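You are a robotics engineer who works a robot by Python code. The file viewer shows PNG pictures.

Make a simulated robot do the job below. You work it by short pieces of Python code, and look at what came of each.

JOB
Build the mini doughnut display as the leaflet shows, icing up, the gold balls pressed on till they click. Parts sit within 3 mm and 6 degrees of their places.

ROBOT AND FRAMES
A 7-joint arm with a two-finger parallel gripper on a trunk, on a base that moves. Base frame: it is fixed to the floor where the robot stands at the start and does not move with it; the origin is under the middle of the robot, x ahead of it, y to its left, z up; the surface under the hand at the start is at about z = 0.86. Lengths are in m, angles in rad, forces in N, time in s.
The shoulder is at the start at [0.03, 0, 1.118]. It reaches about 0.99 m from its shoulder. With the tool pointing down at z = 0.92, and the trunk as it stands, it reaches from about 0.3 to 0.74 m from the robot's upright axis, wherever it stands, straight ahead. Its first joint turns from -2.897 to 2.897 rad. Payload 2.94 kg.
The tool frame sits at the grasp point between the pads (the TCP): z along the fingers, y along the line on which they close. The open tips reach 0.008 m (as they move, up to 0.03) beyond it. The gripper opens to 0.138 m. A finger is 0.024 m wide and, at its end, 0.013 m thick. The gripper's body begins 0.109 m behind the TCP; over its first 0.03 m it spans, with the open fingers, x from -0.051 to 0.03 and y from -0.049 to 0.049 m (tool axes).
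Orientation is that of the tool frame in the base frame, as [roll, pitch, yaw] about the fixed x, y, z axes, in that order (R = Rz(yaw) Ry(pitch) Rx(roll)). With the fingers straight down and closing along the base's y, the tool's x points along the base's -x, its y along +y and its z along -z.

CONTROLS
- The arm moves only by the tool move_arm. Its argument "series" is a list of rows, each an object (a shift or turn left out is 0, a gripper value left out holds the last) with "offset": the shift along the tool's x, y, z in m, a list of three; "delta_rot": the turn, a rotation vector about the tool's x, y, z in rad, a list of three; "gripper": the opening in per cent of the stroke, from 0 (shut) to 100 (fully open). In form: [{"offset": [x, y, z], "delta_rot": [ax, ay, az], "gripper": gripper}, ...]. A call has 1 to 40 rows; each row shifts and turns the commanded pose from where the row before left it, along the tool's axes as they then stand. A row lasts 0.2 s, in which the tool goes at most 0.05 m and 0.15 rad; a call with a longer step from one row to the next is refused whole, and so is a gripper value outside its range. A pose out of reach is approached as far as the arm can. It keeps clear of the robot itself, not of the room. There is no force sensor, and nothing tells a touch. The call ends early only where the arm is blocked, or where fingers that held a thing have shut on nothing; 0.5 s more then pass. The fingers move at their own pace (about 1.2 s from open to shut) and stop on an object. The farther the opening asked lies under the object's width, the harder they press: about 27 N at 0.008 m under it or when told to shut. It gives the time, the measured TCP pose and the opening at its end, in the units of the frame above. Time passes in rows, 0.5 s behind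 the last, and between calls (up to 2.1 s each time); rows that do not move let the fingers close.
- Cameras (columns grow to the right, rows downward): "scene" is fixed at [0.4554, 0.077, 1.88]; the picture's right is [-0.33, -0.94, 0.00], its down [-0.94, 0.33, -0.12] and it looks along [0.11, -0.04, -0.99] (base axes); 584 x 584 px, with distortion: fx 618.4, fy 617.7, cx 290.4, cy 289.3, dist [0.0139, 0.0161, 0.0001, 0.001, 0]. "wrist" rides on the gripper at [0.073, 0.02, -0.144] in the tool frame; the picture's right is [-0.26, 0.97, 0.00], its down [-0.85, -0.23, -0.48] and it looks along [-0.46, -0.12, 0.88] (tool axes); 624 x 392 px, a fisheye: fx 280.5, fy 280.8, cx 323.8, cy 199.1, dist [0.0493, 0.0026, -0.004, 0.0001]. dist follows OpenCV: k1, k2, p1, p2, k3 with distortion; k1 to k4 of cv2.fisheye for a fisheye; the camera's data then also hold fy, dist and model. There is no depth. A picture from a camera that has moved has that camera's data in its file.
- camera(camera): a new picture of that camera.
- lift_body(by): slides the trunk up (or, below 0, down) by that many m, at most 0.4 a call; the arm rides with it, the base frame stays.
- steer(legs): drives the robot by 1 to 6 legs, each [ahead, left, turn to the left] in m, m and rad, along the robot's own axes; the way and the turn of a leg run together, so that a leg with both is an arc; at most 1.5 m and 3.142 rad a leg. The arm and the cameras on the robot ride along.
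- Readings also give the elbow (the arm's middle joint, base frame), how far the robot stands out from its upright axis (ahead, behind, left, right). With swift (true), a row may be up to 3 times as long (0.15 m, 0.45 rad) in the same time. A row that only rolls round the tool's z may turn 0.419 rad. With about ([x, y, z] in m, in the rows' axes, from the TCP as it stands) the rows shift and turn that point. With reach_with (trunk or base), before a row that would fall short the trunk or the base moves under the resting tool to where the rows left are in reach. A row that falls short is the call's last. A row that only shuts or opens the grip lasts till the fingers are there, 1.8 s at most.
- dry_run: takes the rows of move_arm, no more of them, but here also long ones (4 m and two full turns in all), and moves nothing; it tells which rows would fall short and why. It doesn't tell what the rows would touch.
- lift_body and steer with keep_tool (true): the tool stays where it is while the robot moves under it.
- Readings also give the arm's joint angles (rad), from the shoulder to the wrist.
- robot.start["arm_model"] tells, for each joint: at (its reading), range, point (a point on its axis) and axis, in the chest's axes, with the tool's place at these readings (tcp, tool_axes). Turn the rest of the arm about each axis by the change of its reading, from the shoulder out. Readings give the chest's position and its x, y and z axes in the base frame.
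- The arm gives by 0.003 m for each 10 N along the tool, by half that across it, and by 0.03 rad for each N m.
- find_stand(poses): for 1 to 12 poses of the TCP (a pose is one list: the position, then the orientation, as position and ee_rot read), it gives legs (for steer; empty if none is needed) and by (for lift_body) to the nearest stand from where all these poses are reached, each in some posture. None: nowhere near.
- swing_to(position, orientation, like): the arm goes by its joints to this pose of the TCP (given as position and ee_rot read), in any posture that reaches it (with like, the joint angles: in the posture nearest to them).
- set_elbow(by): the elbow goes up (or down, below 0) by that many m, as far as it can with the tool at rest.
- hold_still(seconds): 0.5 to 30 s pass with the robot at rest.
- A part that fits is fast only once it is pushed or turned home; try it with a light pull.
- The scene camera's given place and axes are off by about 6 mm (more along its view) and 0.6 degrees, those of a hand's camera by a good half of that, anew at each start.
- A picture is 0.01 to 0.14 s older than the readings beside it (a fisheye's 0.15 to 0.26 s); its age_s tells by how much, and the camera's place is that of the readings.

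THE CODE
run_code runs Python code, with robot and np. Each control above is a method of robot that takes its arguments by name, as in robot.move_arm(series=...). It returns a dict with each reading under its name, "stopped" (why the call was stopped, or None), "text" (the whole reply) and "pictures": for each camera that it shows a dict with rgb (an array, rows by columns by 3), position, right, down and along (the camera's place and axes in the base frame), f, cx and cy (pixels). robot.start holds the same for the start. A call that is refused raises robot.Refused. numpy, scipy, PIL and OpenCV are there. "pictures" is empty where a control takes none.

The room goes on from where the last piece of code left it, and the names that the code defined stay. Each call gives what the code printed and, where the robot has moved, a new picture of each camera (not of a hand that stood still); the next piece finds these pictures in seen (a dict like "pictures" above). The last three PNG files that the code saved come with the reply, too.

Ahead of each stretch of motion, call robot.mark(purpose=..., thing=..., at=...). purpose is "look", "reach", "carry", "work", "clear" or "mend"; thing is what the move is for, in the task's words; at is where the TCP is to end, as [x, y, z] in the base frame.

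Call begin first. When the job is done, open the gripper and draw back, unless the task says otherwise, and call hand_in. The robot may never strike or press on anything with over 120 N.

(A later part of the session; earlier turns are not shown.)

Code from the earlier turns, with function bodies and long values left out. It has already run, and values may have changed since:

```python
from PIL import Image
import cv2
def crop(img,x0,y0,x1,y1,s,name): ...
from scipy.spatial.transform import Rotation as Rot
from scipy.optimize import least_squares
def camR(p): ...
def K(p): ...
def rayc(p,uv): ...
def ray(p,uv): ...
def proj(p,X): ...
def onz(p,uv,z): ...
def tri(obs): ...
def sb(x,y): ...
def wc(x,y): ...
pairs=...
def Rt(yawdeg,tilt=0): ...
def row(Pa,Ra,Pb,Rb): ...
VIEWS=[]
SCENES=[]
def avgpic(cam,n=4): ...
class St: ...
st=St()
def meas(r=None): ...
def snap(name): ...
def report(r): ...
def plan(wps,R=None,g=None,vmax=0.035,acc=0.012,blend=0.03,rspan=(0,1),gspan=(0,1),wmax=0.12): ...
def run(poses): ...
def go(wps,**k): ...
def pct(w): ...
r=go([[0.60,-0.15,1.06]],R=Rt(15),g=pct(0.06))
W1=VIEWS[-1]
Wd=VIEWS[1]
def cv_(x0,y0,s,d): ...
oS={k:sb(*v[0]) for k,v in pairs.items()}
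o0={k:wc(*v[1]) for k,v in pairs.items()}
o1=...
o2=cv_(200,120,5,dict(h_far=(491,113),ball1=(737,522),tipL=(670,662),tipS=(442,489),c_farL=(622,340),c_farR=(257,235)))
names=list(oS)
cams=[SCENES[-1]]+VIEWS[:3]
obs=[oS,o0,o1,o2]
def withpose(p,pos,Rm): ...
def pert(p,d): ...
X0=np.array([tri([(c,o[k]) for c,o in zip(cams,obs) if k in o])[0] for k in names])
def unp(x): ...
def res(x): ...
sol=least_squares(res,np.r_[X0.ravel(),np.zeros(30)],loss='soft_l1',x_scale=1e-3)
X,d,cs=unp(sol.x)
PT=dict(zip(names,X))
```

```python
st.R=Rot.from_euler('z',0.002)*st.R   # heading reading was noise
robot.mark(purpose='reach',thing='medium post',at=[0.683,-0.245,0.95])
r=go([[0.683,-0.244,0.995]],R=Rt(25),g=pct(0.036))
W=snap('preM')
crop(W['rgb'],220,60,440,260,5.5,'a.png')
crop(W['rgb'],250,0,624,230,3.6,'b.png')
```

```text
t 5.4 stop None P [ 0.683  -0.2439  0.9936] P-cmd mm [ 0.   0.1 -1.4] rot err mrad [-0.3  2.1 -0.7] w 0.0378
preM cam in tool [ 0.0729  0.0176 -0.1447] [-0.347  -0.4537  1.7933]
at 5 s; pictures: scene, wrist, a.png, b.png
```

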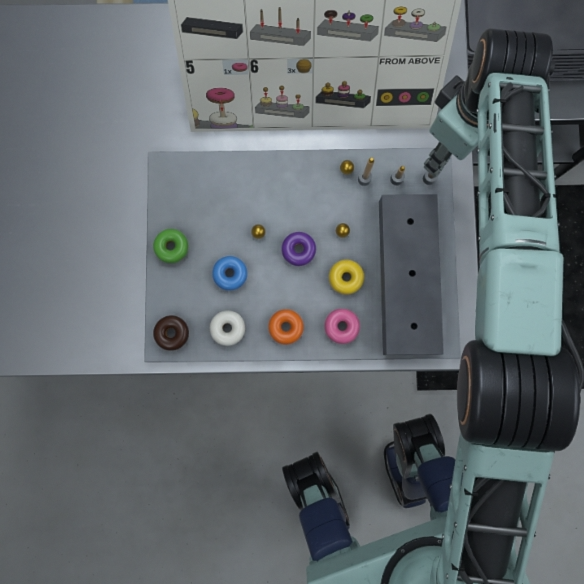

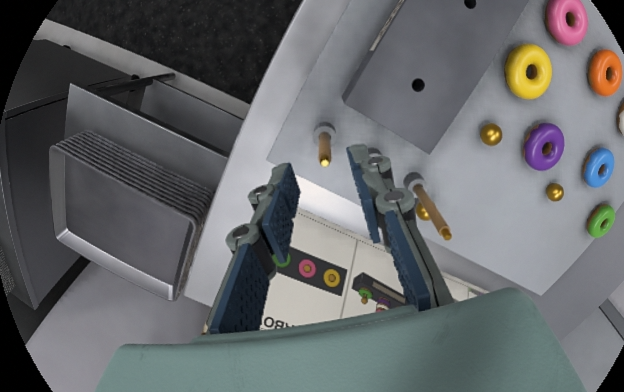

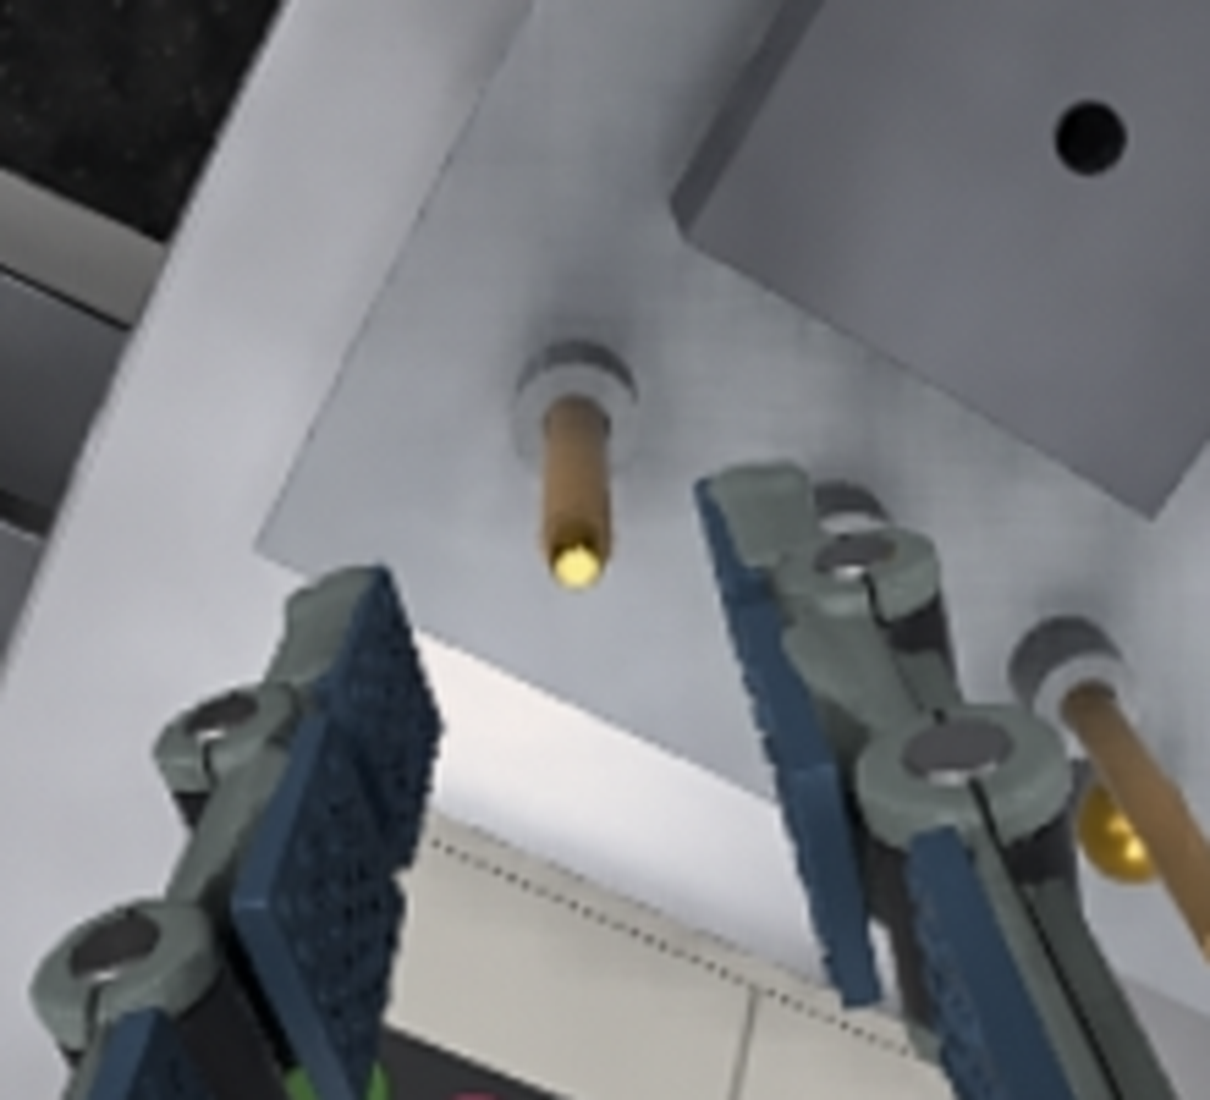

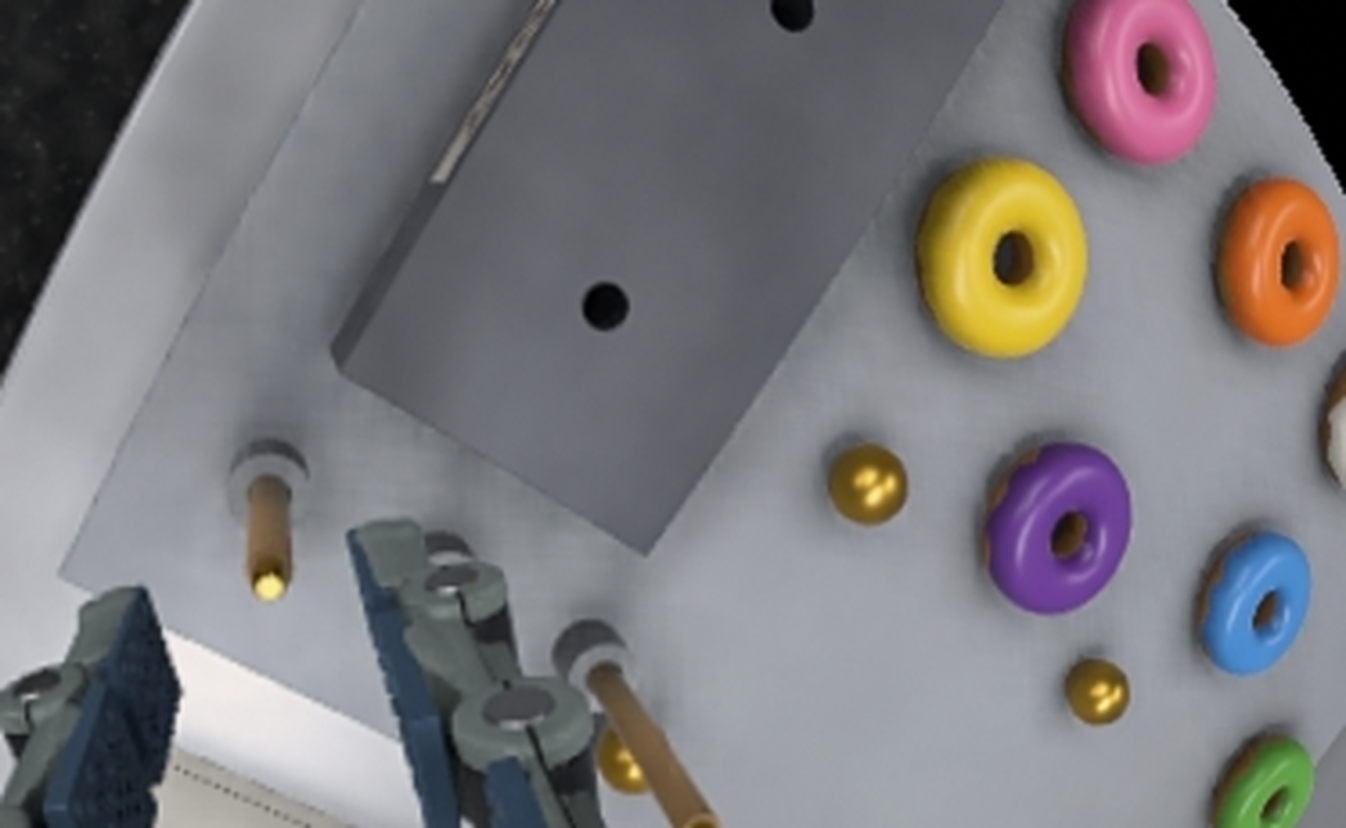

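```python
from scipy.ndimage import map_coordinates, gaussian_filter1d
from scipy.sparse import lil_matrix
DN=['green','blue','purple','yellow','orange','white','brown','pink']
M={'base':np.array([0.5368,-0.153,np.arctan2(-0.0549,0.1623)]),'bdim':np.array([0.2605,0.0895,0.9041,0.0857,0.0056]),
   'don':np.array([0.8745,0.0185,0.0105]),'ball':np.array([0.8749,0.012]),'post':np.array([0.005,0.003,0.008])}
for k in DN+['ball1','ball2','ball3']: M[k]=PT[k][:2].copy()
for k in 'LMS': M['post'+k]=PT['tip'+k].copy()
def holes(M):
    b=M['base'];d=M['bdim'];u=np.array([np.cos(b[2]),np.sin(b[2]),0]);c=np.array([b[0],b[1],d[2]])
    return {'near':c-u*d[3],'mid':c,'far':c+u*d[3]}
def unit(v): return v/np.linalg.norm(v,axis=-1,keepdims=True)
def basis(a):
    e1=unit(np.cross([0,1.,0.01],a));return e1,np.cross(a,e1)
def circ(c,r,t,a=np.array([0,0,1.])):
    e1,e2=basis(a);return c+r*(np.cos(t)[:,None]*e1+np.sin(t)[:,None]*e2)
def sphs(c,r,t,C):
    d=c-C;L=np.linalg.norm(d);a=d/L
    return circ(c-a*r*r/L,r*np.sqrt(1-(r/L)**2),t,a)
def cyls(p0,p1,r,s,t,C):
    a=unit(p1-p0);d=C-p0;d=d-a*(d@a);L=np.linalg.norm(d);e=d/L;f=np.cross(a,e)
    o=r*(e*r/L+s*f*np.sqrt(1-(r/L)**2))
    return p0+(p1-p0)*t[:,None]+o
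def tors(c,R,r,t,C,a=np.array([0,0,1.]),s=1):
    e=circ(np.zeros(3),1,t,a);q=c+R*e;d=C-q;dr=(d*e).sum(1);dz=d@a
    ang=np.arctan2(dz,dr)-s*np.arccos(r/np.hypot(dr,dz))
    return q+r*(np.cos(ang)[:,None]*e+np.sin(ang)[:,None]*a)
def boxc(M):
    b=M['base'];d=M['bdim'];u=np.array([np.cos(b[2]),np.sin(b[2]),0]);v=np.array([-u[1],u[0],0]);c=np.array([b[0],b[1],d[2]])
    return [c+su*u*d[0]/2+sv*v*d[1]/2 for su,sv in[(-1,-1),(1,-1),(1,1),(-1,1)]]
def curve(M,nm,t,C):
    if nm.startswith('h_'): return circ(holes(M)[nm[2:]],M['bdim'][4],t*2*np.pi)
    if nm.startswith('e_'):
        c=boxc(M);i=int(nm[2]);return c[i]+(c[(i+1)%4]-c[i])*(0.03+0.94*t[:,None])
    if nm in DN: return tors(np.r_[M[nm][:2],M['don'][0]],M['don'][1],M['don'][2],t*2*np.pi,C)
    if nm.startswith('ball'): return sphs(np.r_[M[nm],M['ball'][0]],M['ball'][1],t*2*np.pi,C)
    if nm.startswith('post'):
        p=M[nm[:5]];
        if nm[5]=='t': return circ(p,M['post'][1],t*2*np.pi)
        return cyls(np.r_[p[:2],0.885],p-[0,0,0.012],M['post'][0],1 if nm[5]=='+' else -1,t,C)
def tipz(w): return np.interp(w,[0,0.036,0.06,0.1,0.138],[0.029,0.029,0.027,0.02,0.008])
HEt=np.array([0.0735,0.0193,-0.144]);HER=Rot.from_rotvec([-0.3468,-0.4541,1.7934])
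def toolcam(p,he=np.zeros(6)): return withpose(p,HEt+he[:3],(Rot.from_rotvec(he[3:])*HER).as_matrix())
def hull(m,uv): cv2.fillConvexPoly(m,cv2.convexHull(np.round(uv).astype(np.int32)),1)
def gmask(p):
    m=np.zeros(p['rgb'].shape[:2],np.uint8)
    if p['model']!='fisheye': return m
    c=toolcam(p);w=p['gw']/2;tz=tipz(p['gw'])
    for s in(1,-1):
        hull(m,proj(c,[[x,s*y,z] for x in(-.013,.013) for y in(w,w+.014) for z in(tz+.001,)]+[[x,s*y,tz-.025] for x in(-.015,.015) for y in(w,w+.024)]))
        hull(m,proj(c,[[x,s*y,z] for x in(-.016,.016) for y in(w,w+.024) for z in(tz-.02,tz-.075)]))
        hull(m,proj(c,[[x,s*y,tz-.07] for x in(-.016,.016) for y in(w-.003,w+.024)]+[[x,s*y,-.109] for x in(-.016,.016) for y in(.012,.05)]))
    cv2.fillPoly(m,[np.array([[85,392],[112,340],[200,332],[410,300],[470,292],[520,283],[560,330],[595,392]])],1)
    m|=(p['rgb'].max(2)<6).astype(np.uint8)*(np.hypot(*np.meshgrid(np.arange(624)-323.8,np.arange(392)-199.1))>300)
    return cv2.dilate(m,np.ones((7,7),np.uint8))
def edges(p,cam,fn,rng=3.,mask=None,step=1.5,thr=5.):
    tt=np.linspace(0,1,200);uv=proj(cam,fn(tt));Ls=np.r_[0,np.cumsum(np.linalg.norm(np.diff(uv,axis=0),axis=1))]
    n=int(np.clip(Ls[-1]/step,10,90));t=np.interp((np.arange(n)+.5)/n*Ls[-1],Ls,tt)
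    uv=proj(cam,fn(t));tg=unit(proj(cam,fn(t+1e-4))-uv);nr=np.c_[tg[:,1],-tg[:,0]]
    H,Wd_=p['rgb'].shape[:2];ok=(uv[:,0]>3)&(uv[:,0]<Wd_-4)&(uv[:,1]>3)&(uv[:,1]<H-4)
    if mask is not None: ok&=mask[np.clip(uv[:,1].round().astype(int),0,H-1),np.clip(uv[:,0].round().astype(int),0,Wd_-1)]==0
    t,uv,nr,tg=t[ok],uv[ok],nr[ok],tg[ok]
    if len(t)==0: return t,uv,nr
    s=np.arange(-rng-2,rng+2.01,.125);prof=0
    for o in(-.7,0,.7):
        q=uv[:,None]+nr[:,None]*s[None,:,None]+tg[:,None]*o
        prof=prof+np.stack([map_coordinates(p['rgbf'][...,c],[q[...,1],q[...,0]],order=1,mode='nearest') for c in range(3)],-1)/3
    g=np.linalg.norm(gaussian_filter1d(prof,4,axis=1,order=1),axis=2)*8
    gi=np.where(np.abs(s)<=rng,g*np.exp(-.5*(s/(1.3*rng))**2),0);i=gi.argmax(1)
    ar=np.arange(len(i))
    for _ in range(8): i=np.clip(i+(g[ar,i+1]>g[ar,i]).astype(int)-(g[ar,i-1]>g[ar,i]).astype(int),1,len(s)-2)
    a,b,c=g[ar,i-1],g[ar,i],g[ar,i+1];ss=s[i]+.125*np.clip(.5*(a-c)/(a-2*b+c-1e-9),-1,1)
    ok=(b>thr)&(np.abs(ss)<rng)
    return t[ok],(uv+nr*ss[:,None])[ok],nr[ok]
ALL=['h_near','h_mid','h_far','e_0','e_1','e_2','e_3']+DN+['ball1','ball2','ball3']+['post'+k+s for k in 'LMS' for s in '+-']
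def getedges(p,rng):
    m=gmask(p)|p.get('xmask',0);c=p['cam'];p['E']={}
    for nm in p['feats']:
        e=edges(p,c,lambda t:curve(M,nm,t,c['position']),rng,m)
        if len(e[0])>3: p['E'][nm]=e
def eres(p,cam,M):
    if not p['E']: return np.zeros(0)
    X=np.concatenate([curve(M,nm,e[0],cam['position']) for nm,e in p['E'].items()])
    uv=np.concatenate([e[1] for e in p['E'].values()]);nr=np.concatenate([e[2] for e in p['E'].values()])
    r=((proj(cam,X)-uv)*nr).sum(1)
    if p.get('pts'): r=np.r_[r,np.concatenate([2*(proj(cam,M[k])[0]-v) for k,v in p['pts'].items()])]
    return r
def overlay(p,cam,curves,box=None,s=3,name='a.png',E=None):
    H,Wd_=p['rgb'].shape[:2];x0,y0,x1,y1=box or(0,0,Wd_,H)
    im=np.array(Image.fromarray(p['rgb'][y0:y1,x0:x1]).resize((int((x1-x0)*s),int((y1-y0)*s)),Image.BICUBIC))
    for X in curves:
        for q in (proj(cam,X)-[x0,y0]+.5)*s-.5:
            if np.all(np.abs(q)<5000): cv2.circle(im,(int(round(q[0])),int(round(q[1]))),1,(255,0,0),-1)
    if E:
        for e in E.values():
            for q in (e[1]-[x0,y0]+.5)*s-.5: cv2.circle(im,(int(round(q[0])),int(round(q[1]))),1,(0,255,0),-1)
    Image.fromarray(im).save(name)
def show(p,name='a.png',box=None,s=2.2): overlay(p,p['cam'],[curve(M,nm,np.linspace(0,1,50),p['cam']['position']) for nm in p['feats']],box,s,name,p.get('E'))
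SCENES.append(avgpic('scene',6));SC=SCENES[-1]
for p,c in zip([SC]+VIEWS[:3],cs): p['cam']=c;p['feats']=list(ALL)
VIEWS[3]['cam']=pert(VIEWS[3],d[1]);VIEWS[3]['feats']=[f for f in ALL if f!='ball1']
for p,o in zip([SC]+VIEWS[:3],obs): p['pts']={'post'+k[3]:v for k,v in o.items() if k.startswith('tip')}
SC['pts']=cv_(325,145,9,dict(postL=(421,129),postS=(700,203),postM=(1038,160)))
VIEWS[3]['pts']=cv_(220,60,5.5,dict(postM=(577,567)))
def fitpose(p,rngs=(4,2,1.5)):
    for rng in rngs:
        getedges(p,rng);c0=p['cam']
        s=least_squares(lambda x:np.r_[eres(p,pert(c0,x),M)/.2,x/np.r_[[.002]*3,[.004]*3]],np.zeros(6),loss='cauchy' if rng<3 else 'soft_l1',x_scale=1e-3)
        p['cam']=pert(c0,s.x)
    r=eres(p,p['cam'],M);return len(r),np.median(np.abs(r))
for p in [SC]+VIEWS: print(fitpose(p))
show(VIEWS[3],'a.png');show(VIEWS[2],'b.png');show(SC,'c.png',(135,140,480,375),4)
```

```text
(990, np.float64(0.19174775193123791))
(791, np.float64(0.2035623704972061))
(889, np.float64(0.19045795704427015))
(913, np.float64(0.21107715755697015))
(697, np.float64(0.1939145575554344))
at 5 s; pictures: a.png, b.png, c.png
```

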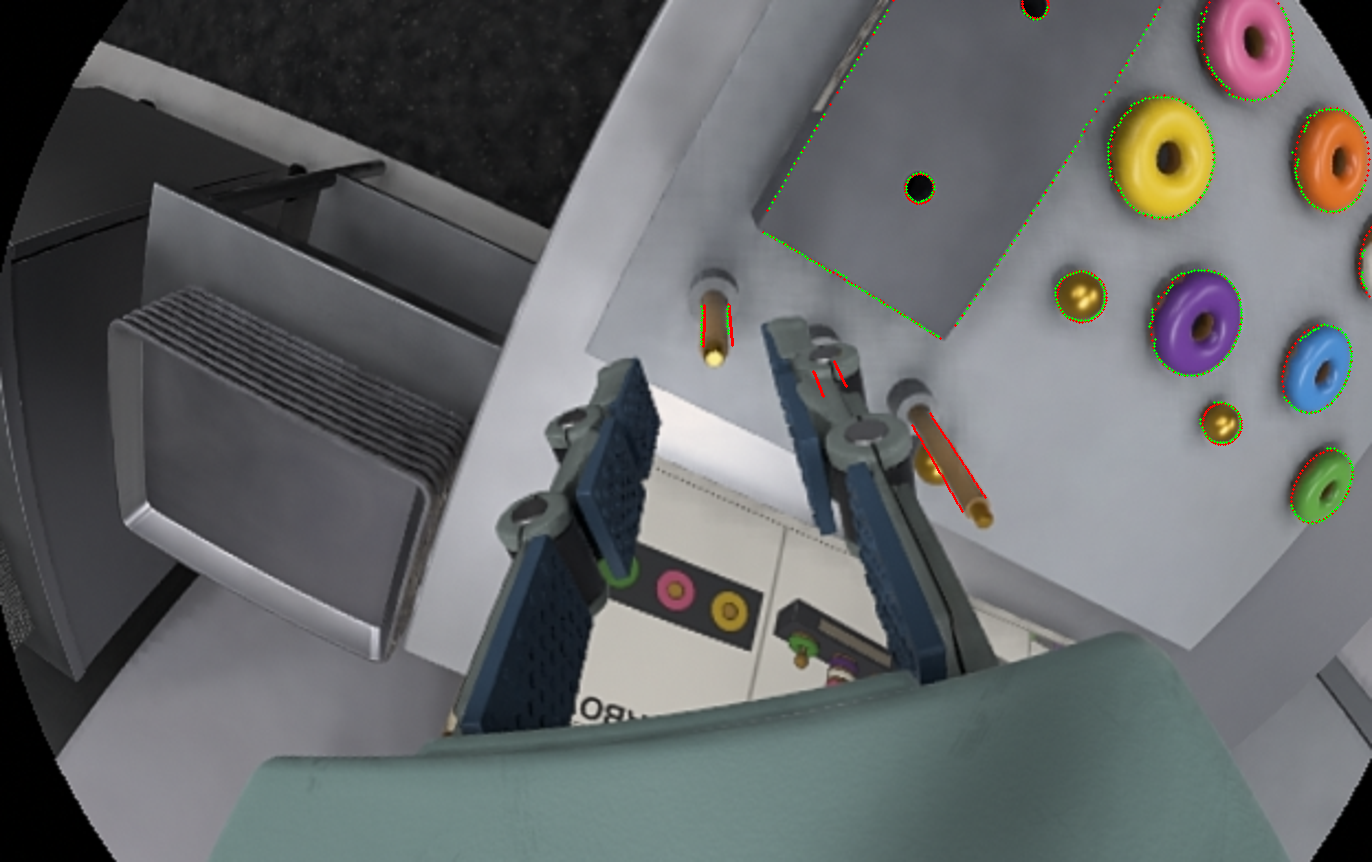

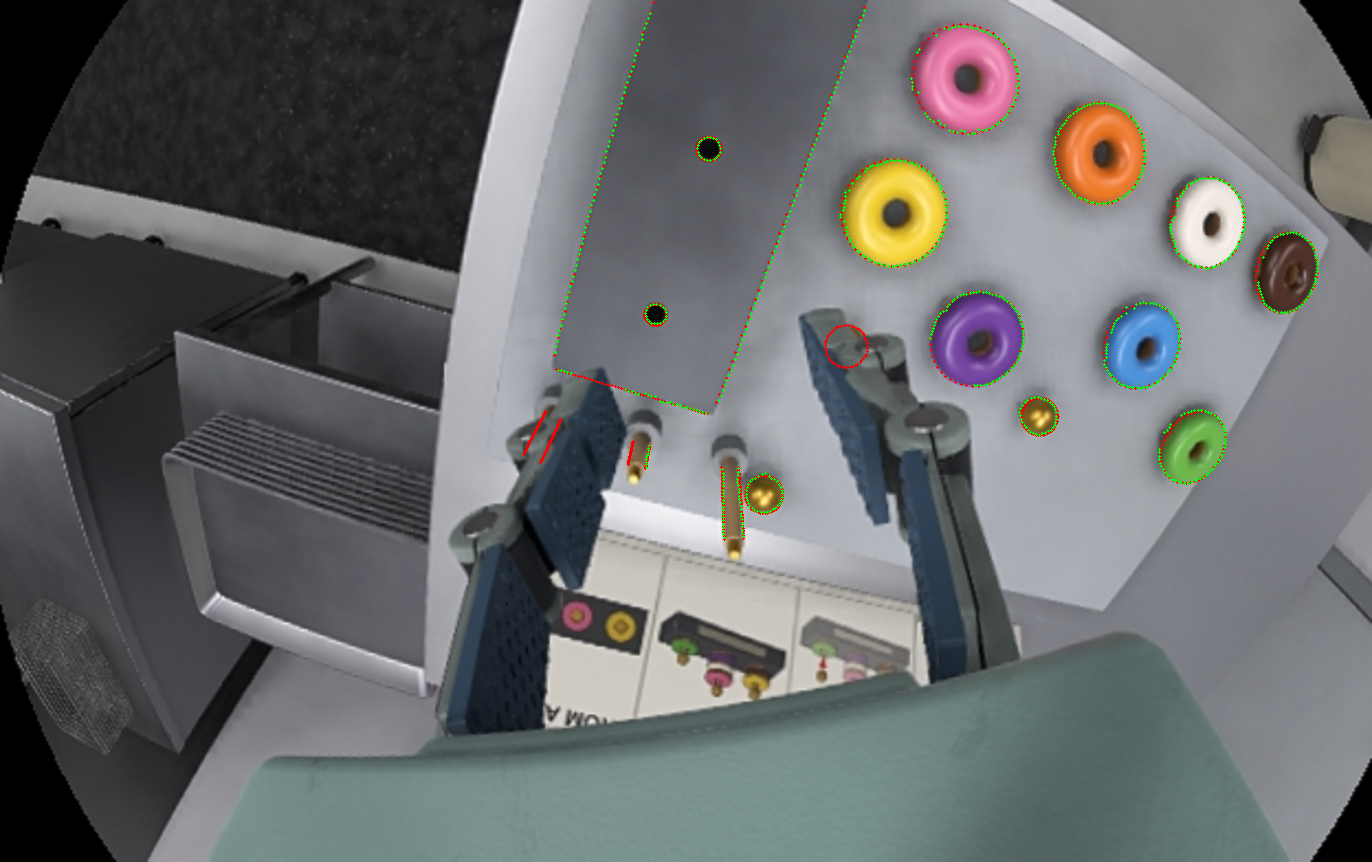

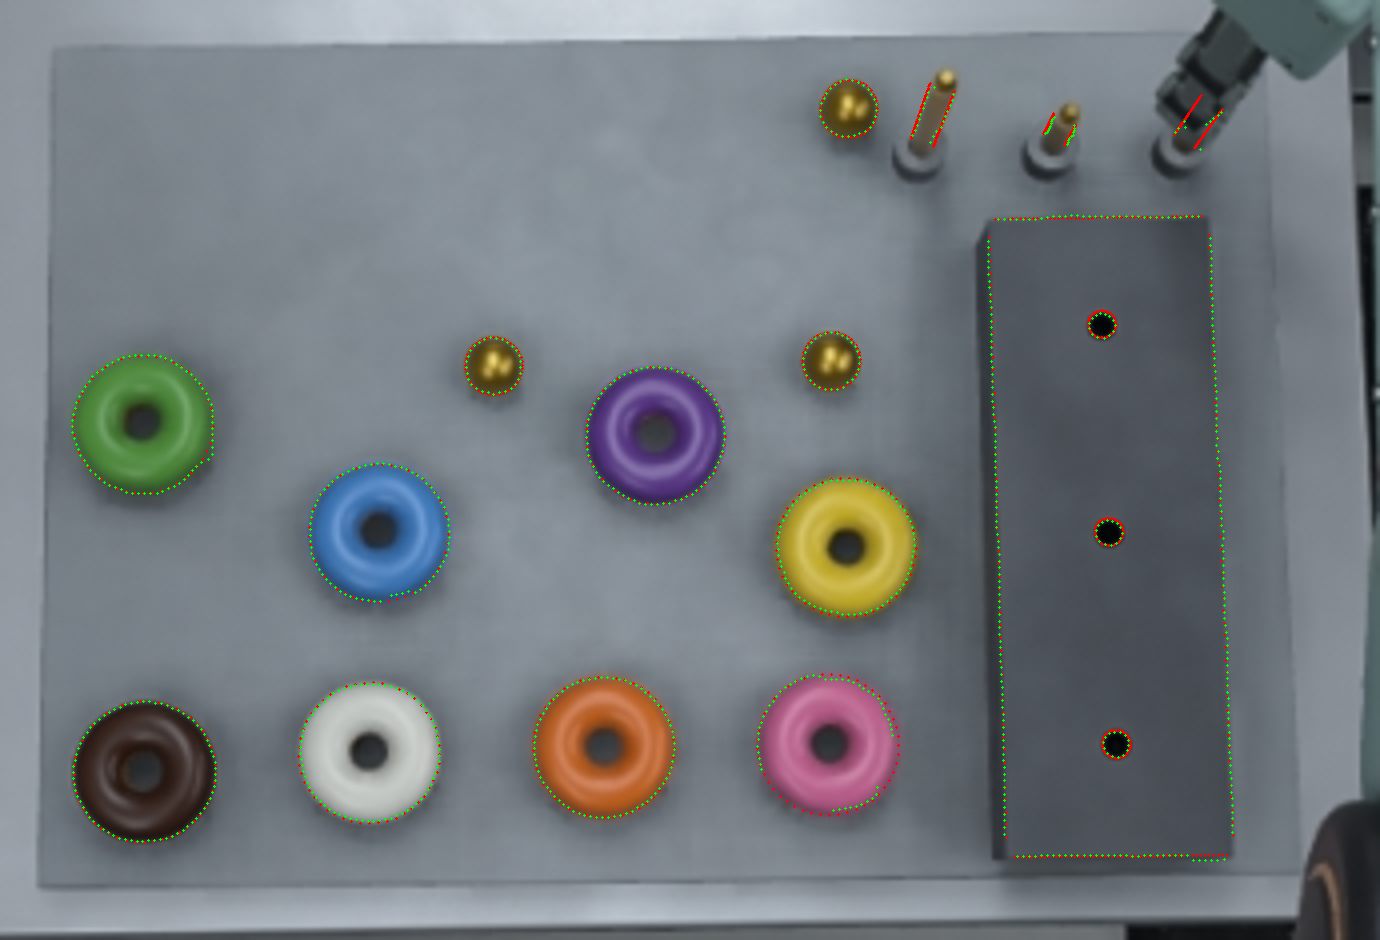

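```python
SC['rgbf'][130:200,400:470]=SCENES[0]['rgbf'][130:200,400:470];SC['rgb'][130:200,400:470]=SCENES[0]['rgb'][130:200,400:470]
M['he']=np.r_[0,0,0,HER.apply(d[1][3:])];M['intr']=np.zeros(3);M['gv']=np.zeros(6)
def cam2tool(cam,he):
    R=Rot.from_matrix(camR(cam))*(Rot.from_rotvec(he[3:])*HER).inv()
    return cam['position']-R.apply(HEt+he[:3]),R
def setintr(c,M):
    if c['model']=='fisheye':
        c['f']=280.5+M['intr'][0]*1e3;c['fy']=280.8+M['intr'][0]*1e3;c['cx']=323.8+M['intr'][1]*1e3;c['cy']=199.1+M['intr'][2]*1e3
    return c
def prior(p,cam,M):
    if p['model']!='fisheye':
        return np.r_[(cam['position']-p['position'])/[.005,.005,.01],(Rot.from_matrix(camR(cam))*Rot.from_matrix(camR(p)).inv()).as_rotvec()/.008]
    P,R=cam2tool(cam,M['he']);P2,R2=cam2tool(p,M['gv']);k=2 if p['name']=='start' else 1
    return np.r_[(P-p['tp'])/.0007/k,(R*p['tR'].inv()).as_rotvec()/.002,(P-P2)/.0007/k,(R*R2.inv()).as_rotvec()/.002]
def BA(views,keys,iters=4,sig=0.5):
    sz=[len(M[k]) for k in keys];ng=sum(sz)
    def addM(x):
        N=dict(M);i=0
        for k,n in zip(keys,sz): N[k]=M[k]+x[i:i+n];i+=n
        return N
    def gpr(N): return np.r_[N['he']/np.r_[[.0025]*3,[.005]*3],N['gv']/np.r_[[.0005]*3,[.002]*3],N['intr']/.001,(N['post'][1:]-[.003,.008])/.001]
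    for it in range(iters):
        n=ng+6*len(views);H=np.eye(n)*1e2;b=np.zeros(n);eps=1e-6
        Ms=[addM(np.eye(ng)[j]*eps) for j in range(ng)]
        for vi,p in enumerate(views):
            def f(N,dx):
                c=setintr(pert(p['cam'],dx),N);return eres(p,c,N),prior(p,c,N)
            e0,p0=f(M,np.zeros(6));w=np.r_[1/np.sqrt(1+(e0/.25)**2)/sig,np.ones(len(p0))];r0=np.r_[e0,p0]
            J=np.array([(np.concatenate(f(N,np.zeros(6)))-r0)/eps for N in Ms]+[(np.concatenate(f(M,np.eye(6)[j]*eps))-r0)/eps for j in range(6)]).T*w[:,None]
            ix=np.r_[np.arange(ng),ng+6*vi+np.arange(6)];H[np.ix_(ix,ix)]+=J.T@J;b[ix]+=J.T@(r0*w)
        g0=gpr(M);J=np.array([(gpr(N)-g0)/eps for N in Ms]).T;H[:ng,:ng]+=J.T@J;b[:ng]+=J.T@g0
        dx=-np.linalg.solve(H,b);M.update(addM(dx[:ng]))
        for vi,p in enumerate(views): p['cam']=setintr(pert(p['cam'],dx[ng+6*vi:ng+6*vi+6]),M)
    sd=np.sqrt(np.diag(np.linalg.inv(H)));i=0;SD={}
    for k,n in zip(keys,sz): SD[k]=sd[i:i+n];i+=n
    return SD
def vrep(p):
    P,R=cam2tool(p['cam'],M['he']);P2,R2=cam2tool(p,M['gv']);r=eres(p,p['cam'],M)
    f=lambda v:np.round(v*1e3,1)
    print(p['name'],len(r),round(float(np.median(np.abs(r))),3),'P',P,'-read',f(P-p['tp']),f(P-P2),'-cmd',f(P-p['cP']),'R-read',f((R*p['tR'].inv()).as_rotvec()),f((R*R2.inv()).as_rotvec()),'-cmd',f((R*p['cR'].inv()).as_rotvec()))
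import time;t0=time.time()
for rng in(2.5,1.5):
    for p in [SC]+VIEWS: getedges(p,rng)
    SD=BA([SC]+VIEWS,list(M))
for k in M: print(k,np.round(M[k]*1e3,2),'+-',np.round(SD[k]*1e3,2))
for p in VIEWS: vrep(p)
print(time.time()-t0)
c=setintr(toolcam(VIEWS[0],M['he']),M)
def ony(c,uv,y):
    d=ray(c,uv)[0];return c['position']+d*(y-c['position'][1])/d[1]
def onx(c,uv,x):
    d=ray(c,uv)[0];return c['position']+d*(x-c['position'][0])/d[0]
FC=[(0.138,cv_(150,50,3.3,dict(lf=(213,481),lb=(259,574),rf=(931,298),rb=(941,412),l1=(72,600),r1=(1090,345)))),
(0.0606,cv_(200,120,5,dict(lf=(371,238),lb=(426,380),rf=(817,121),l1=(208,378),l2=(91,589),r1=(981,181),r2=(1108,350)))),
(0.0378,cv_(220,60,5.5,dict(lf=(387,568),lb=(443,725),rf=(695,484),l1=(220,713),l2=(115,945),r1=(855,552),r2=(958,745))))]
def sym(c,l,r):
    m=np.array([1,-1,1.]);A=np.zeros((3,3));b=np.zeros(3);L=[(c['position']*m,ray(c,l)[0]*m),(c['position'],ray(c,r)[0])]
    for o,d in L: Q=np.eye(3)-np.outer(d,d);A+=Q;b+=Q@o
    X=np.linalg.solve(A,b);return np.round(X*1e3,1),round(1e3*float(np.linalg.norm(np.cross(X-L[0][0],L[0][1]))),2)
for w,o in FC:
    print(w,'lf',ony(c,o['lf'],-w/2),'lb',ony(c,o['lb'],-w/2))
    for k in 'fb12':
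        if 'l'+k in o and 'r'+k in o: print('   ',k,*sym(c,o['l'+k],o['r'+k]))
```

```text
base [ 535.63 -151.74 -327.15] +- [2.04 2.05 2.68]
bdim [260.33  90.   906.49  85.22   5.25] +- [0.78 0.28 2.63 0.27 0.06]
don [877.39  15.17  13.44] +- [2.66 0.24 0.23]
ball [877.24  11.76] +- [2.66 0.06]
post [4.65 3.   8.  ] +- [0.06 1.   1.  ]
green [713.66 204.83] +- [1.59 1.54]
blue [637.64 126.89] +- [1.69 1.64]
purple [638.61   5.06] +- [1.73 1.71]
yellow [568.05 -53.74] +- [1.89 1.88]
orange [522.89  68.11] +- [1.91 1.84]
white [552.67 159.57] +- [1.83 1.76]
brown [575.45 249.23] +- [1.81 1.75]
pink [493.88 -19.02] +- [2.01 1.96]
ball1 [ 744.05 -118.73] +- [1.72 1.76]
ball2 [644.05 -74.79] +- [1.78 1.8 ]
ball3 [688.8   59.15] +- [1.63 1.61]
postL [ 717.87 -141.02  967.38] +- [1.77 1.8  2.63]
postM [ 682.23 -245.44  947.57] +- [1.95 2.03 2.69]
postS [ 699.41 -192.82  928.47] +- [1.88 1.93 2.74]
he [-0.3  -0.38  0.96  0.62 -2.86  0.78] +- [2.07 2.   2.42 2.18 2.14 2.73]
intr [-0.19 -0.33 -1.39] +- [0.38 0.63 0.58]
gv [ 0.08 -0.36  0.    0.28  0.15  0.11] +- [0.38 0.38 0.37 1.12 1.11 1.14]
start 786 0.141 P [0.4308 0.0258 1.1241] -read [-1.2 -0.4 -0.6] [-1.1 -0.2  1.5] -cmd [-0.9 -0.7  0.1] R-read [0.  0.6 1.6] [-0.4  1.7 -1.1] -cmd [-0.5 -0.4  1. ]
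afterdrive 887 0.12 P [0.5003 0.0263 1.1239] -read [ 0.1 -0.8 -0.1] [ 0.9 -0.5 -0.1] -cmd [ 0.1 -0.8 -0.1] R-read [-1.   1.3  1.9] [-1.4  0.8  1.9] -cmd [-1.6  0.3  3.3]
way1 913 0.148 P [ 0.6005 -0.1506  1.06  ] -read [-0.7  1.3  0. ] [-0.4  1.3  0.3] -cmd [ 0.5 -0.6  0. ] R-read [ 1.2 -0.1 -6.1] [ 1.7 -0.  -3.6] -cmd [ 5.1  3.  -1.3]
preM 682 0.172 P [ 0.6839 -0.2449  0.9937] -read [ 0.9 -1.   0.1] [-0.3 -0.3 -0.6] -cmd [ 0.9 -0.9 -1.3] R-read [ 1.1 -1.7  2.8] [ 0.5 -1.9  2.5] -cmd [0.8 0.3 2.1]
4.3210296630859375
0.138 lf [ 0.0144 -0.069   0.0069] lb [-0.0076 -0.069   0.0068]
    f [16.7 65.7  1.3] 0.14
    b [-3.8 64.8 -0.4] 0.03
    1 [ 20.7  74.3 -38.8] 0.62
0.0606 lf [ 0.0156 -0.0303  0.0243] lb [-0.0065 -0.0303  0.0251]
    f [17.9 28.4 17.9] 0.11
    1 [ 19.2  41.  -15.2] 0.16
    2 [ 18.6  42.5 -51.5] 0.14
0.0378 lf [ 0.016  -0.0189  0.0231] lb [-0.0057 -0.0189  0.024 ]
    f [17.7 17.9 18.7] 0.24
    1 [ 19.1  30.7 -13.6] 0.07
    2 [ 18.5  31.8 -50.4] 0.16
at 5 s; pictures: none, as the robot has not moved
```

```python
M['fing']=np.array([0.011,0.0125,0.014,0.034,0.015,0.073]);M['fw']=np.array([0.138,0.0606,0.0378]);M['fz']=np.array([0.008,0.026,0.027])
def fingpts(N,w,tz):
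    f=N['fing'];o={}
    for s,n in((-1,'l'),(1,'r')):
        o[n+'f']=[f[0],s*w/2,tz];o[n+'b']=[-f[0],s*w/2,tz];o[n+'1']=[f[1],s*(w/2+f[2]),tz-f[3]];o[n+'2']=[f[1],s*(w/2+f[4]),tz-f[5]]
    return o
def GPR(N):
    c=setintr(toolcam(VIEWS[0],N['he']),N);r=[N['he']/np.r_[[.0035]*3,[.006]*3],N['gv']/np.r_[[.0005]*3,[.002]*3],N['intr']/.001,(N['post'][1:]-[.003,.008])/.001,[(N['fz'][0]-.008)/.0008]]
    for i,(w,o) in enumerate(FC):
        fp=fingpts(N,N['fw'][i],N['fz'][i]);ks=[k for k in o if not(i==0 and k=='l1')]
        r.append(((proj(c,[fp[k] for k in ks])-np.array([o[k] for k in ks]))/.5).ravel());r.append([(N['fw'][i]-w)/.0008])
    return np.concatenate(r)
def BA(views,keys,iters=4,sig=0.5):
    sz=[len(M[k]) for k in keys];ng=sum(sz)
    def addM(x):
        N=dict(M);i=0
        for k,n in zip(keys,sz): N[k]=M[k]+x[i:i+n];i+=n
        return N
    for it in range(iters):
        n=ng+6*len(views);H=np.eye(n)*1e2;b=np.zeros(n);eps=1e-6
        Ms=[addM(np.eye(ng)[j]*eps) for j in range(ng)]
        for vi,p in enumerate(views):
            def f(N,dx):
                c=setintr(pert(p['cam'],dx),N);return eres(p,c,N),prior(p,c,N)
            e0,p0=f(M,np.zeros(6));w=np.r_[1/np.sqrt(1+(e0/.25)**2)/sig,np.ones(len(p0))];r0=np.r_[e0,p0]
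            J=np.array([(np.concatenate(f(N,np.zeros(6)))-r0)/eps for N in Ms]+[(np.concatenate(f(M,np.eye(6)[j]*eps))-r0)/eps for j in range(6)]).T*w[:,None]
            ix=np.r_[np.arange(ng),ng+6*vi+np.arange(6)];H[np.ix_(ix,ix)]+=J.T@J;b[ix]+=J.T@(r0*w)
        g0=GPR(M);J=np.array([(GPR(N)-g0)/eps for N in Ms]).T;H[:ng,:ng]+=J.T@J;b[:ng]+=J.T@g0
        dx=-np.linalg.solve(H,b);M.update(addM(dx[:ng]))
        for vi,p in enumerate(views): p['cam']=setintr(pert(p['cam'],dx[ng+6*vi:ng+6*vi+6]),M)
    sd=np.sqrt(np.diag(np.linalg.inv(H)));i=0;SD={}
    for k,n in zip(keys,sz): SD[k]=sd[i:i+n];i+=n
    return SD
def allBA(keys=None,pr=True,views=None):
    views=views or [SC]+[p for p in VIEWS if 'cam' in p]
    for p in views: getedges(p,1.5)
    SD=BA(views,keys or list(M))
    if pr:
        for k in SD: print(k,np.round(M[k]*1e3,2),'+-',np.round(SD[k]*1e3,2))
        for p in views[1:]: vrep(p)
allBA()
c=setintr(toolcam(VIEWS[0],M['he']),M)
overlay(VIEWS[3],c,[np.array(list(fingpts(M,M['fw'][2],M['fz'][2]).values()))],(220,100,440,260),6,'a.png')
show(VIEWS[3],'b.png',(295,110,355,180),14)
P,R=cam2tool(VIEWS[3]['cam'],M['he']);print('post in tool',R.inv().apply(M['postM']-P))
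```

```text
base [ 537.71 -149.66 -328.55] +- [0.54 0.39 1.47]
bdim [259.48  89.69 908.07  84.96   5.23] +- [0.5  0.19 1.23 0.19 0.06]
don [879.    14.64  13.88] +- [1.25 0.23 0.21]
ball [878.96  11.72] +- [1.26 0.05]
post [4.63 3.   8.  ] +- [0.06 1.   1.  ]
green [715.73 205.6 ] +- [0.77 0.77]
blue [639.83 127.95] +- [0.65 0.61]
purple [640.61   6.51] +- [0.58 0.45]
yellow [570.18 -52.03] +- [0.54 0.4 ]
orange [525.34  69.51] +- [0.59 0.51]
white [555.16 160.62] +- [0.65 0.65]
brown [577.97 250.02] +- [0.73 0.82]
pink [496.32 -17.34] +- [0.57 0.44]
ball1 [ 745.53 -117.04] +- [0.68 0.46]
ball2 [645.9 -73.1] +- [0.57 0.41]
ball3 [690.72  60.36] +- [0.64 0.54]
postL [ 719.39 -139.27  968.73] +- [0.66 0.42 1.29]
postM [ 683.77 -243.32  948.98] +- [0.66 0.47 1.39]
postS [ 700.93 -190.85  929.93] +- [0.72 0.5  1.48]
he [-2.86  0.94  0.41 -0.36 -3.82  2.05] +- [0.44 0.27 1.11 2.14 2.17 1.56]
intr [-0.2  -0.15 -1.27] +- [0.37 0.63 0.59]
gv [ 0.07 -0.37  0.01  0.31  0.05  0.26] +- [0.38 0.38 0.37 1.11 1.11 1.12]
fing [11.24 12.36 13.72 34.5  14.8  74.71] +- [0.13 0.38 0.34 0.82 0.33 0.76]
fw [137.8   60.96  38.2 ] +- [0.7  0.41 0.35]
fz [ 8.06 28.85 29.78] +- [0.78 0.92 0.92]
start 786 0.137 P [0.431 0.026 1.124] -read [-1.  -0.2 -0.7] [-0.8 -0.1  1.4] -cmd [-0.7 -0.5 -0. ] R-read [-0.1  0.7  1.9] [-0.5  1.6 -0.9] -cmd [-0.7 -0.3  1.4]
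afterdrive 890 0.121 P [0.5003 0.0264 1.1238] -read [ 0.1 -0.7 -0.2] [ 0.9 -0.4 -0.2] -cmd [ 0.1 -0.7 -0.2] R-read [-1.1  1.4  2.2] [-1.5  0.8  2. ] -cmd [-1.7  0.4  3.6]
way1 916 0.154 P [ 0.6004 -0.1506  1.06  ] -read [-0.8  1.3  0. ] [-0.5  1.3  0.4] -cmd [ 0.4 -0.6  0. ] R-read [ 1.2  0.1 -6. ] [ 1.7  0.  -3.6] -cmd [ 5.1  3.2 -1.2]
preM 704 0.18 P [ 0.6838 -0.245   0.9939] -read [ 0.8 -1.1  0.3] [-0.3 -0.4 -0.5] -cmd [ 0.8 -1.  -1.1] R-read [ 1.3 -1.5  2.8] [ 0.7 -1.8  2.4] -cmd [1.  0.6 2.1]
post in tool [-0.0007  0.0015  0.0449]
at 5 s; pictures: a.png, b.png
```

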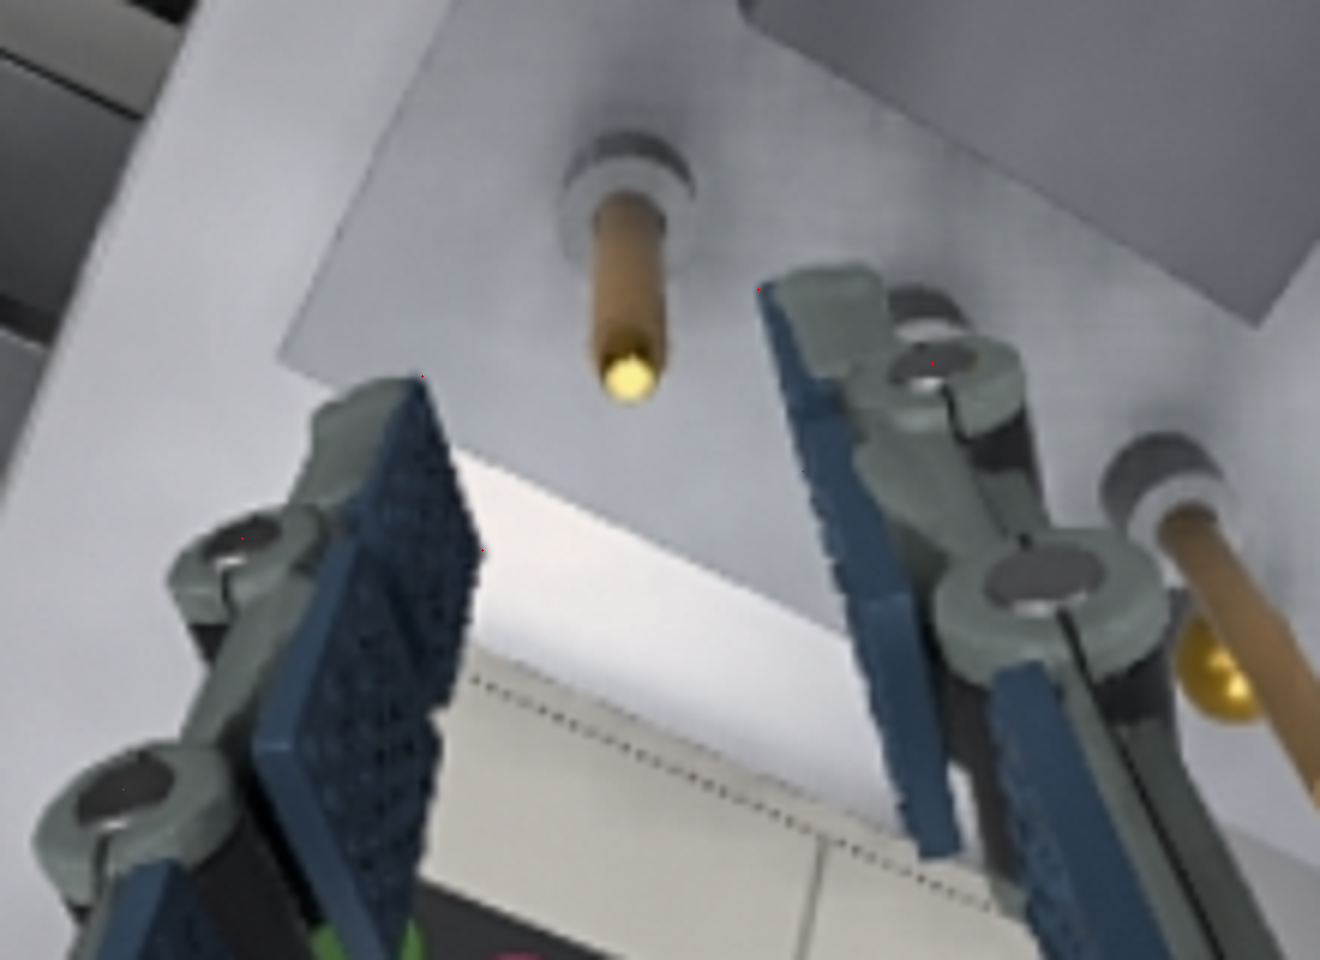

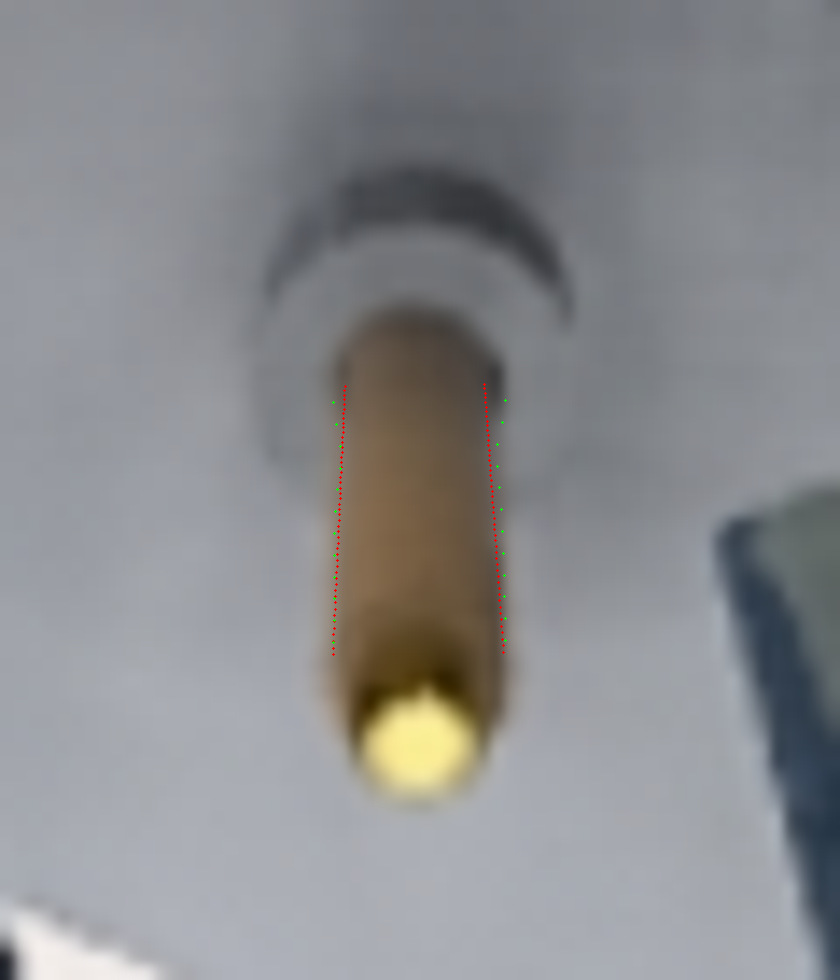

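```python
def tipz(w): return np.interp(w,[0,0.038,0.061,0.1,0.138],[0.0295,0.0298,0.0285,0.021,0.008])
def gmask(p):
    m=np.zeros(p['rgb'].shape[:2],np.uint8)
    if p['model']!='fisheye': return m
    c=setintr(toolcam(p,M['he']),M);w=p['gw']/2;tz=tipz(p['gw'])
    for s in(1,-1):
        hull(m,proj(c,[[x,s*y,tz] for x in(-.0115,.0115) for y in(w,w+.013)]+[[x,s*y,tz-.03] for x in(-.0125,.0125) for y in(w,w+.023)]))
        hull(m,proj(c,[[x,s*y,z] for x in(-.014,.014) for y in(w,w+.023) for z in(tz-.028,tz-.08)]))
        hull(m,proj(c,[[x,s*y,tz-.075] for x in(-.014,.014) for y in(w+.003,w+.024)]+[[x,s*y,-.109] for x in(-.014,.014) for y in(.02,.05)]))
    cv2.fillPoly(m,[np.array([[85,392],[112,340],[200,332],[410,300],[470,292],[520,283],[560,330],[595,392]])],1)
    m|=(p['rgb'].max(2)<6).astype(np.uint8)*(np.hypot(*np.meshgrid(np.arange(624)-323.8,np.arange(392)-199.1))>300)
    return cv2.dilate(m,np.ones((7,7),np.uint8))
FE=list(ALL)
def tool2cam(p,P,R): return setintr(withpose(p,P+R.apply(HEt+M['he'][:3]),(R*Rot.from_rotvec(M['he'][3:])*HER).as_matrix()),M)
def look(name,skip=(),xm=None):
    p=snap(name);p['feats']=[f for f in FE if not f.startswith(tuple(skip))] if skip else list(FE)
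    p['cam']=tool2cam(p,p['tp'],p['tR'])
    if xm is not None:
        m=np.zeros(p['rgb'].shape[:2],np.uint8);hull(m,proj(setintr(toolcam(p,M['he']),M),xm));p['xmask']=cv2.dilate(m,np.ones((7,7),np.uint8))
    fitpose(p);BA([p],['post'],1) if False else None
    vrep(p);return p
def tcp(p): return cam2tool(p['cam'],M['he'])
r=go([[0.6835,-0.2428,0.9455]],g=pct(0.026),vmax=0.02,acc=0.008)
W=look('atM');P,R=tcp(W);print('post in tool',R.inv().apply(M['postM']-P))
show(W,'a.png');show(W,'b.png',(270,110,390,230),8)
```

```text
t 6.6 stop None P [ 0.6831 -0.2439  0.9438] P-cmd mm [-0.4 -1.1 -1.7] rot err mrad [ 1.5  2.9 -0.7] w 0.0264
atM cam in tool [ 0.0716  0.0201 -0.1441] [-0.3477 -0.4542  1.793 ]
atM 611 0.212 P [ 0.6844 -0.2442  0.9487] -read [ 1.3 -0.3  4.9] [-0.1 -2.3  4.7] -cmd [ 0.9 -1.4  3.2] R-read [ 3.4 -0.8  2.2] [ 2.6 -0.4  1.5] -cmd [4.9 2.1 1.5]
post in tool [ 0.0002  0.001  -0.0003]
at 7 s; pictures: scene, wrist, a.png, b.png
```

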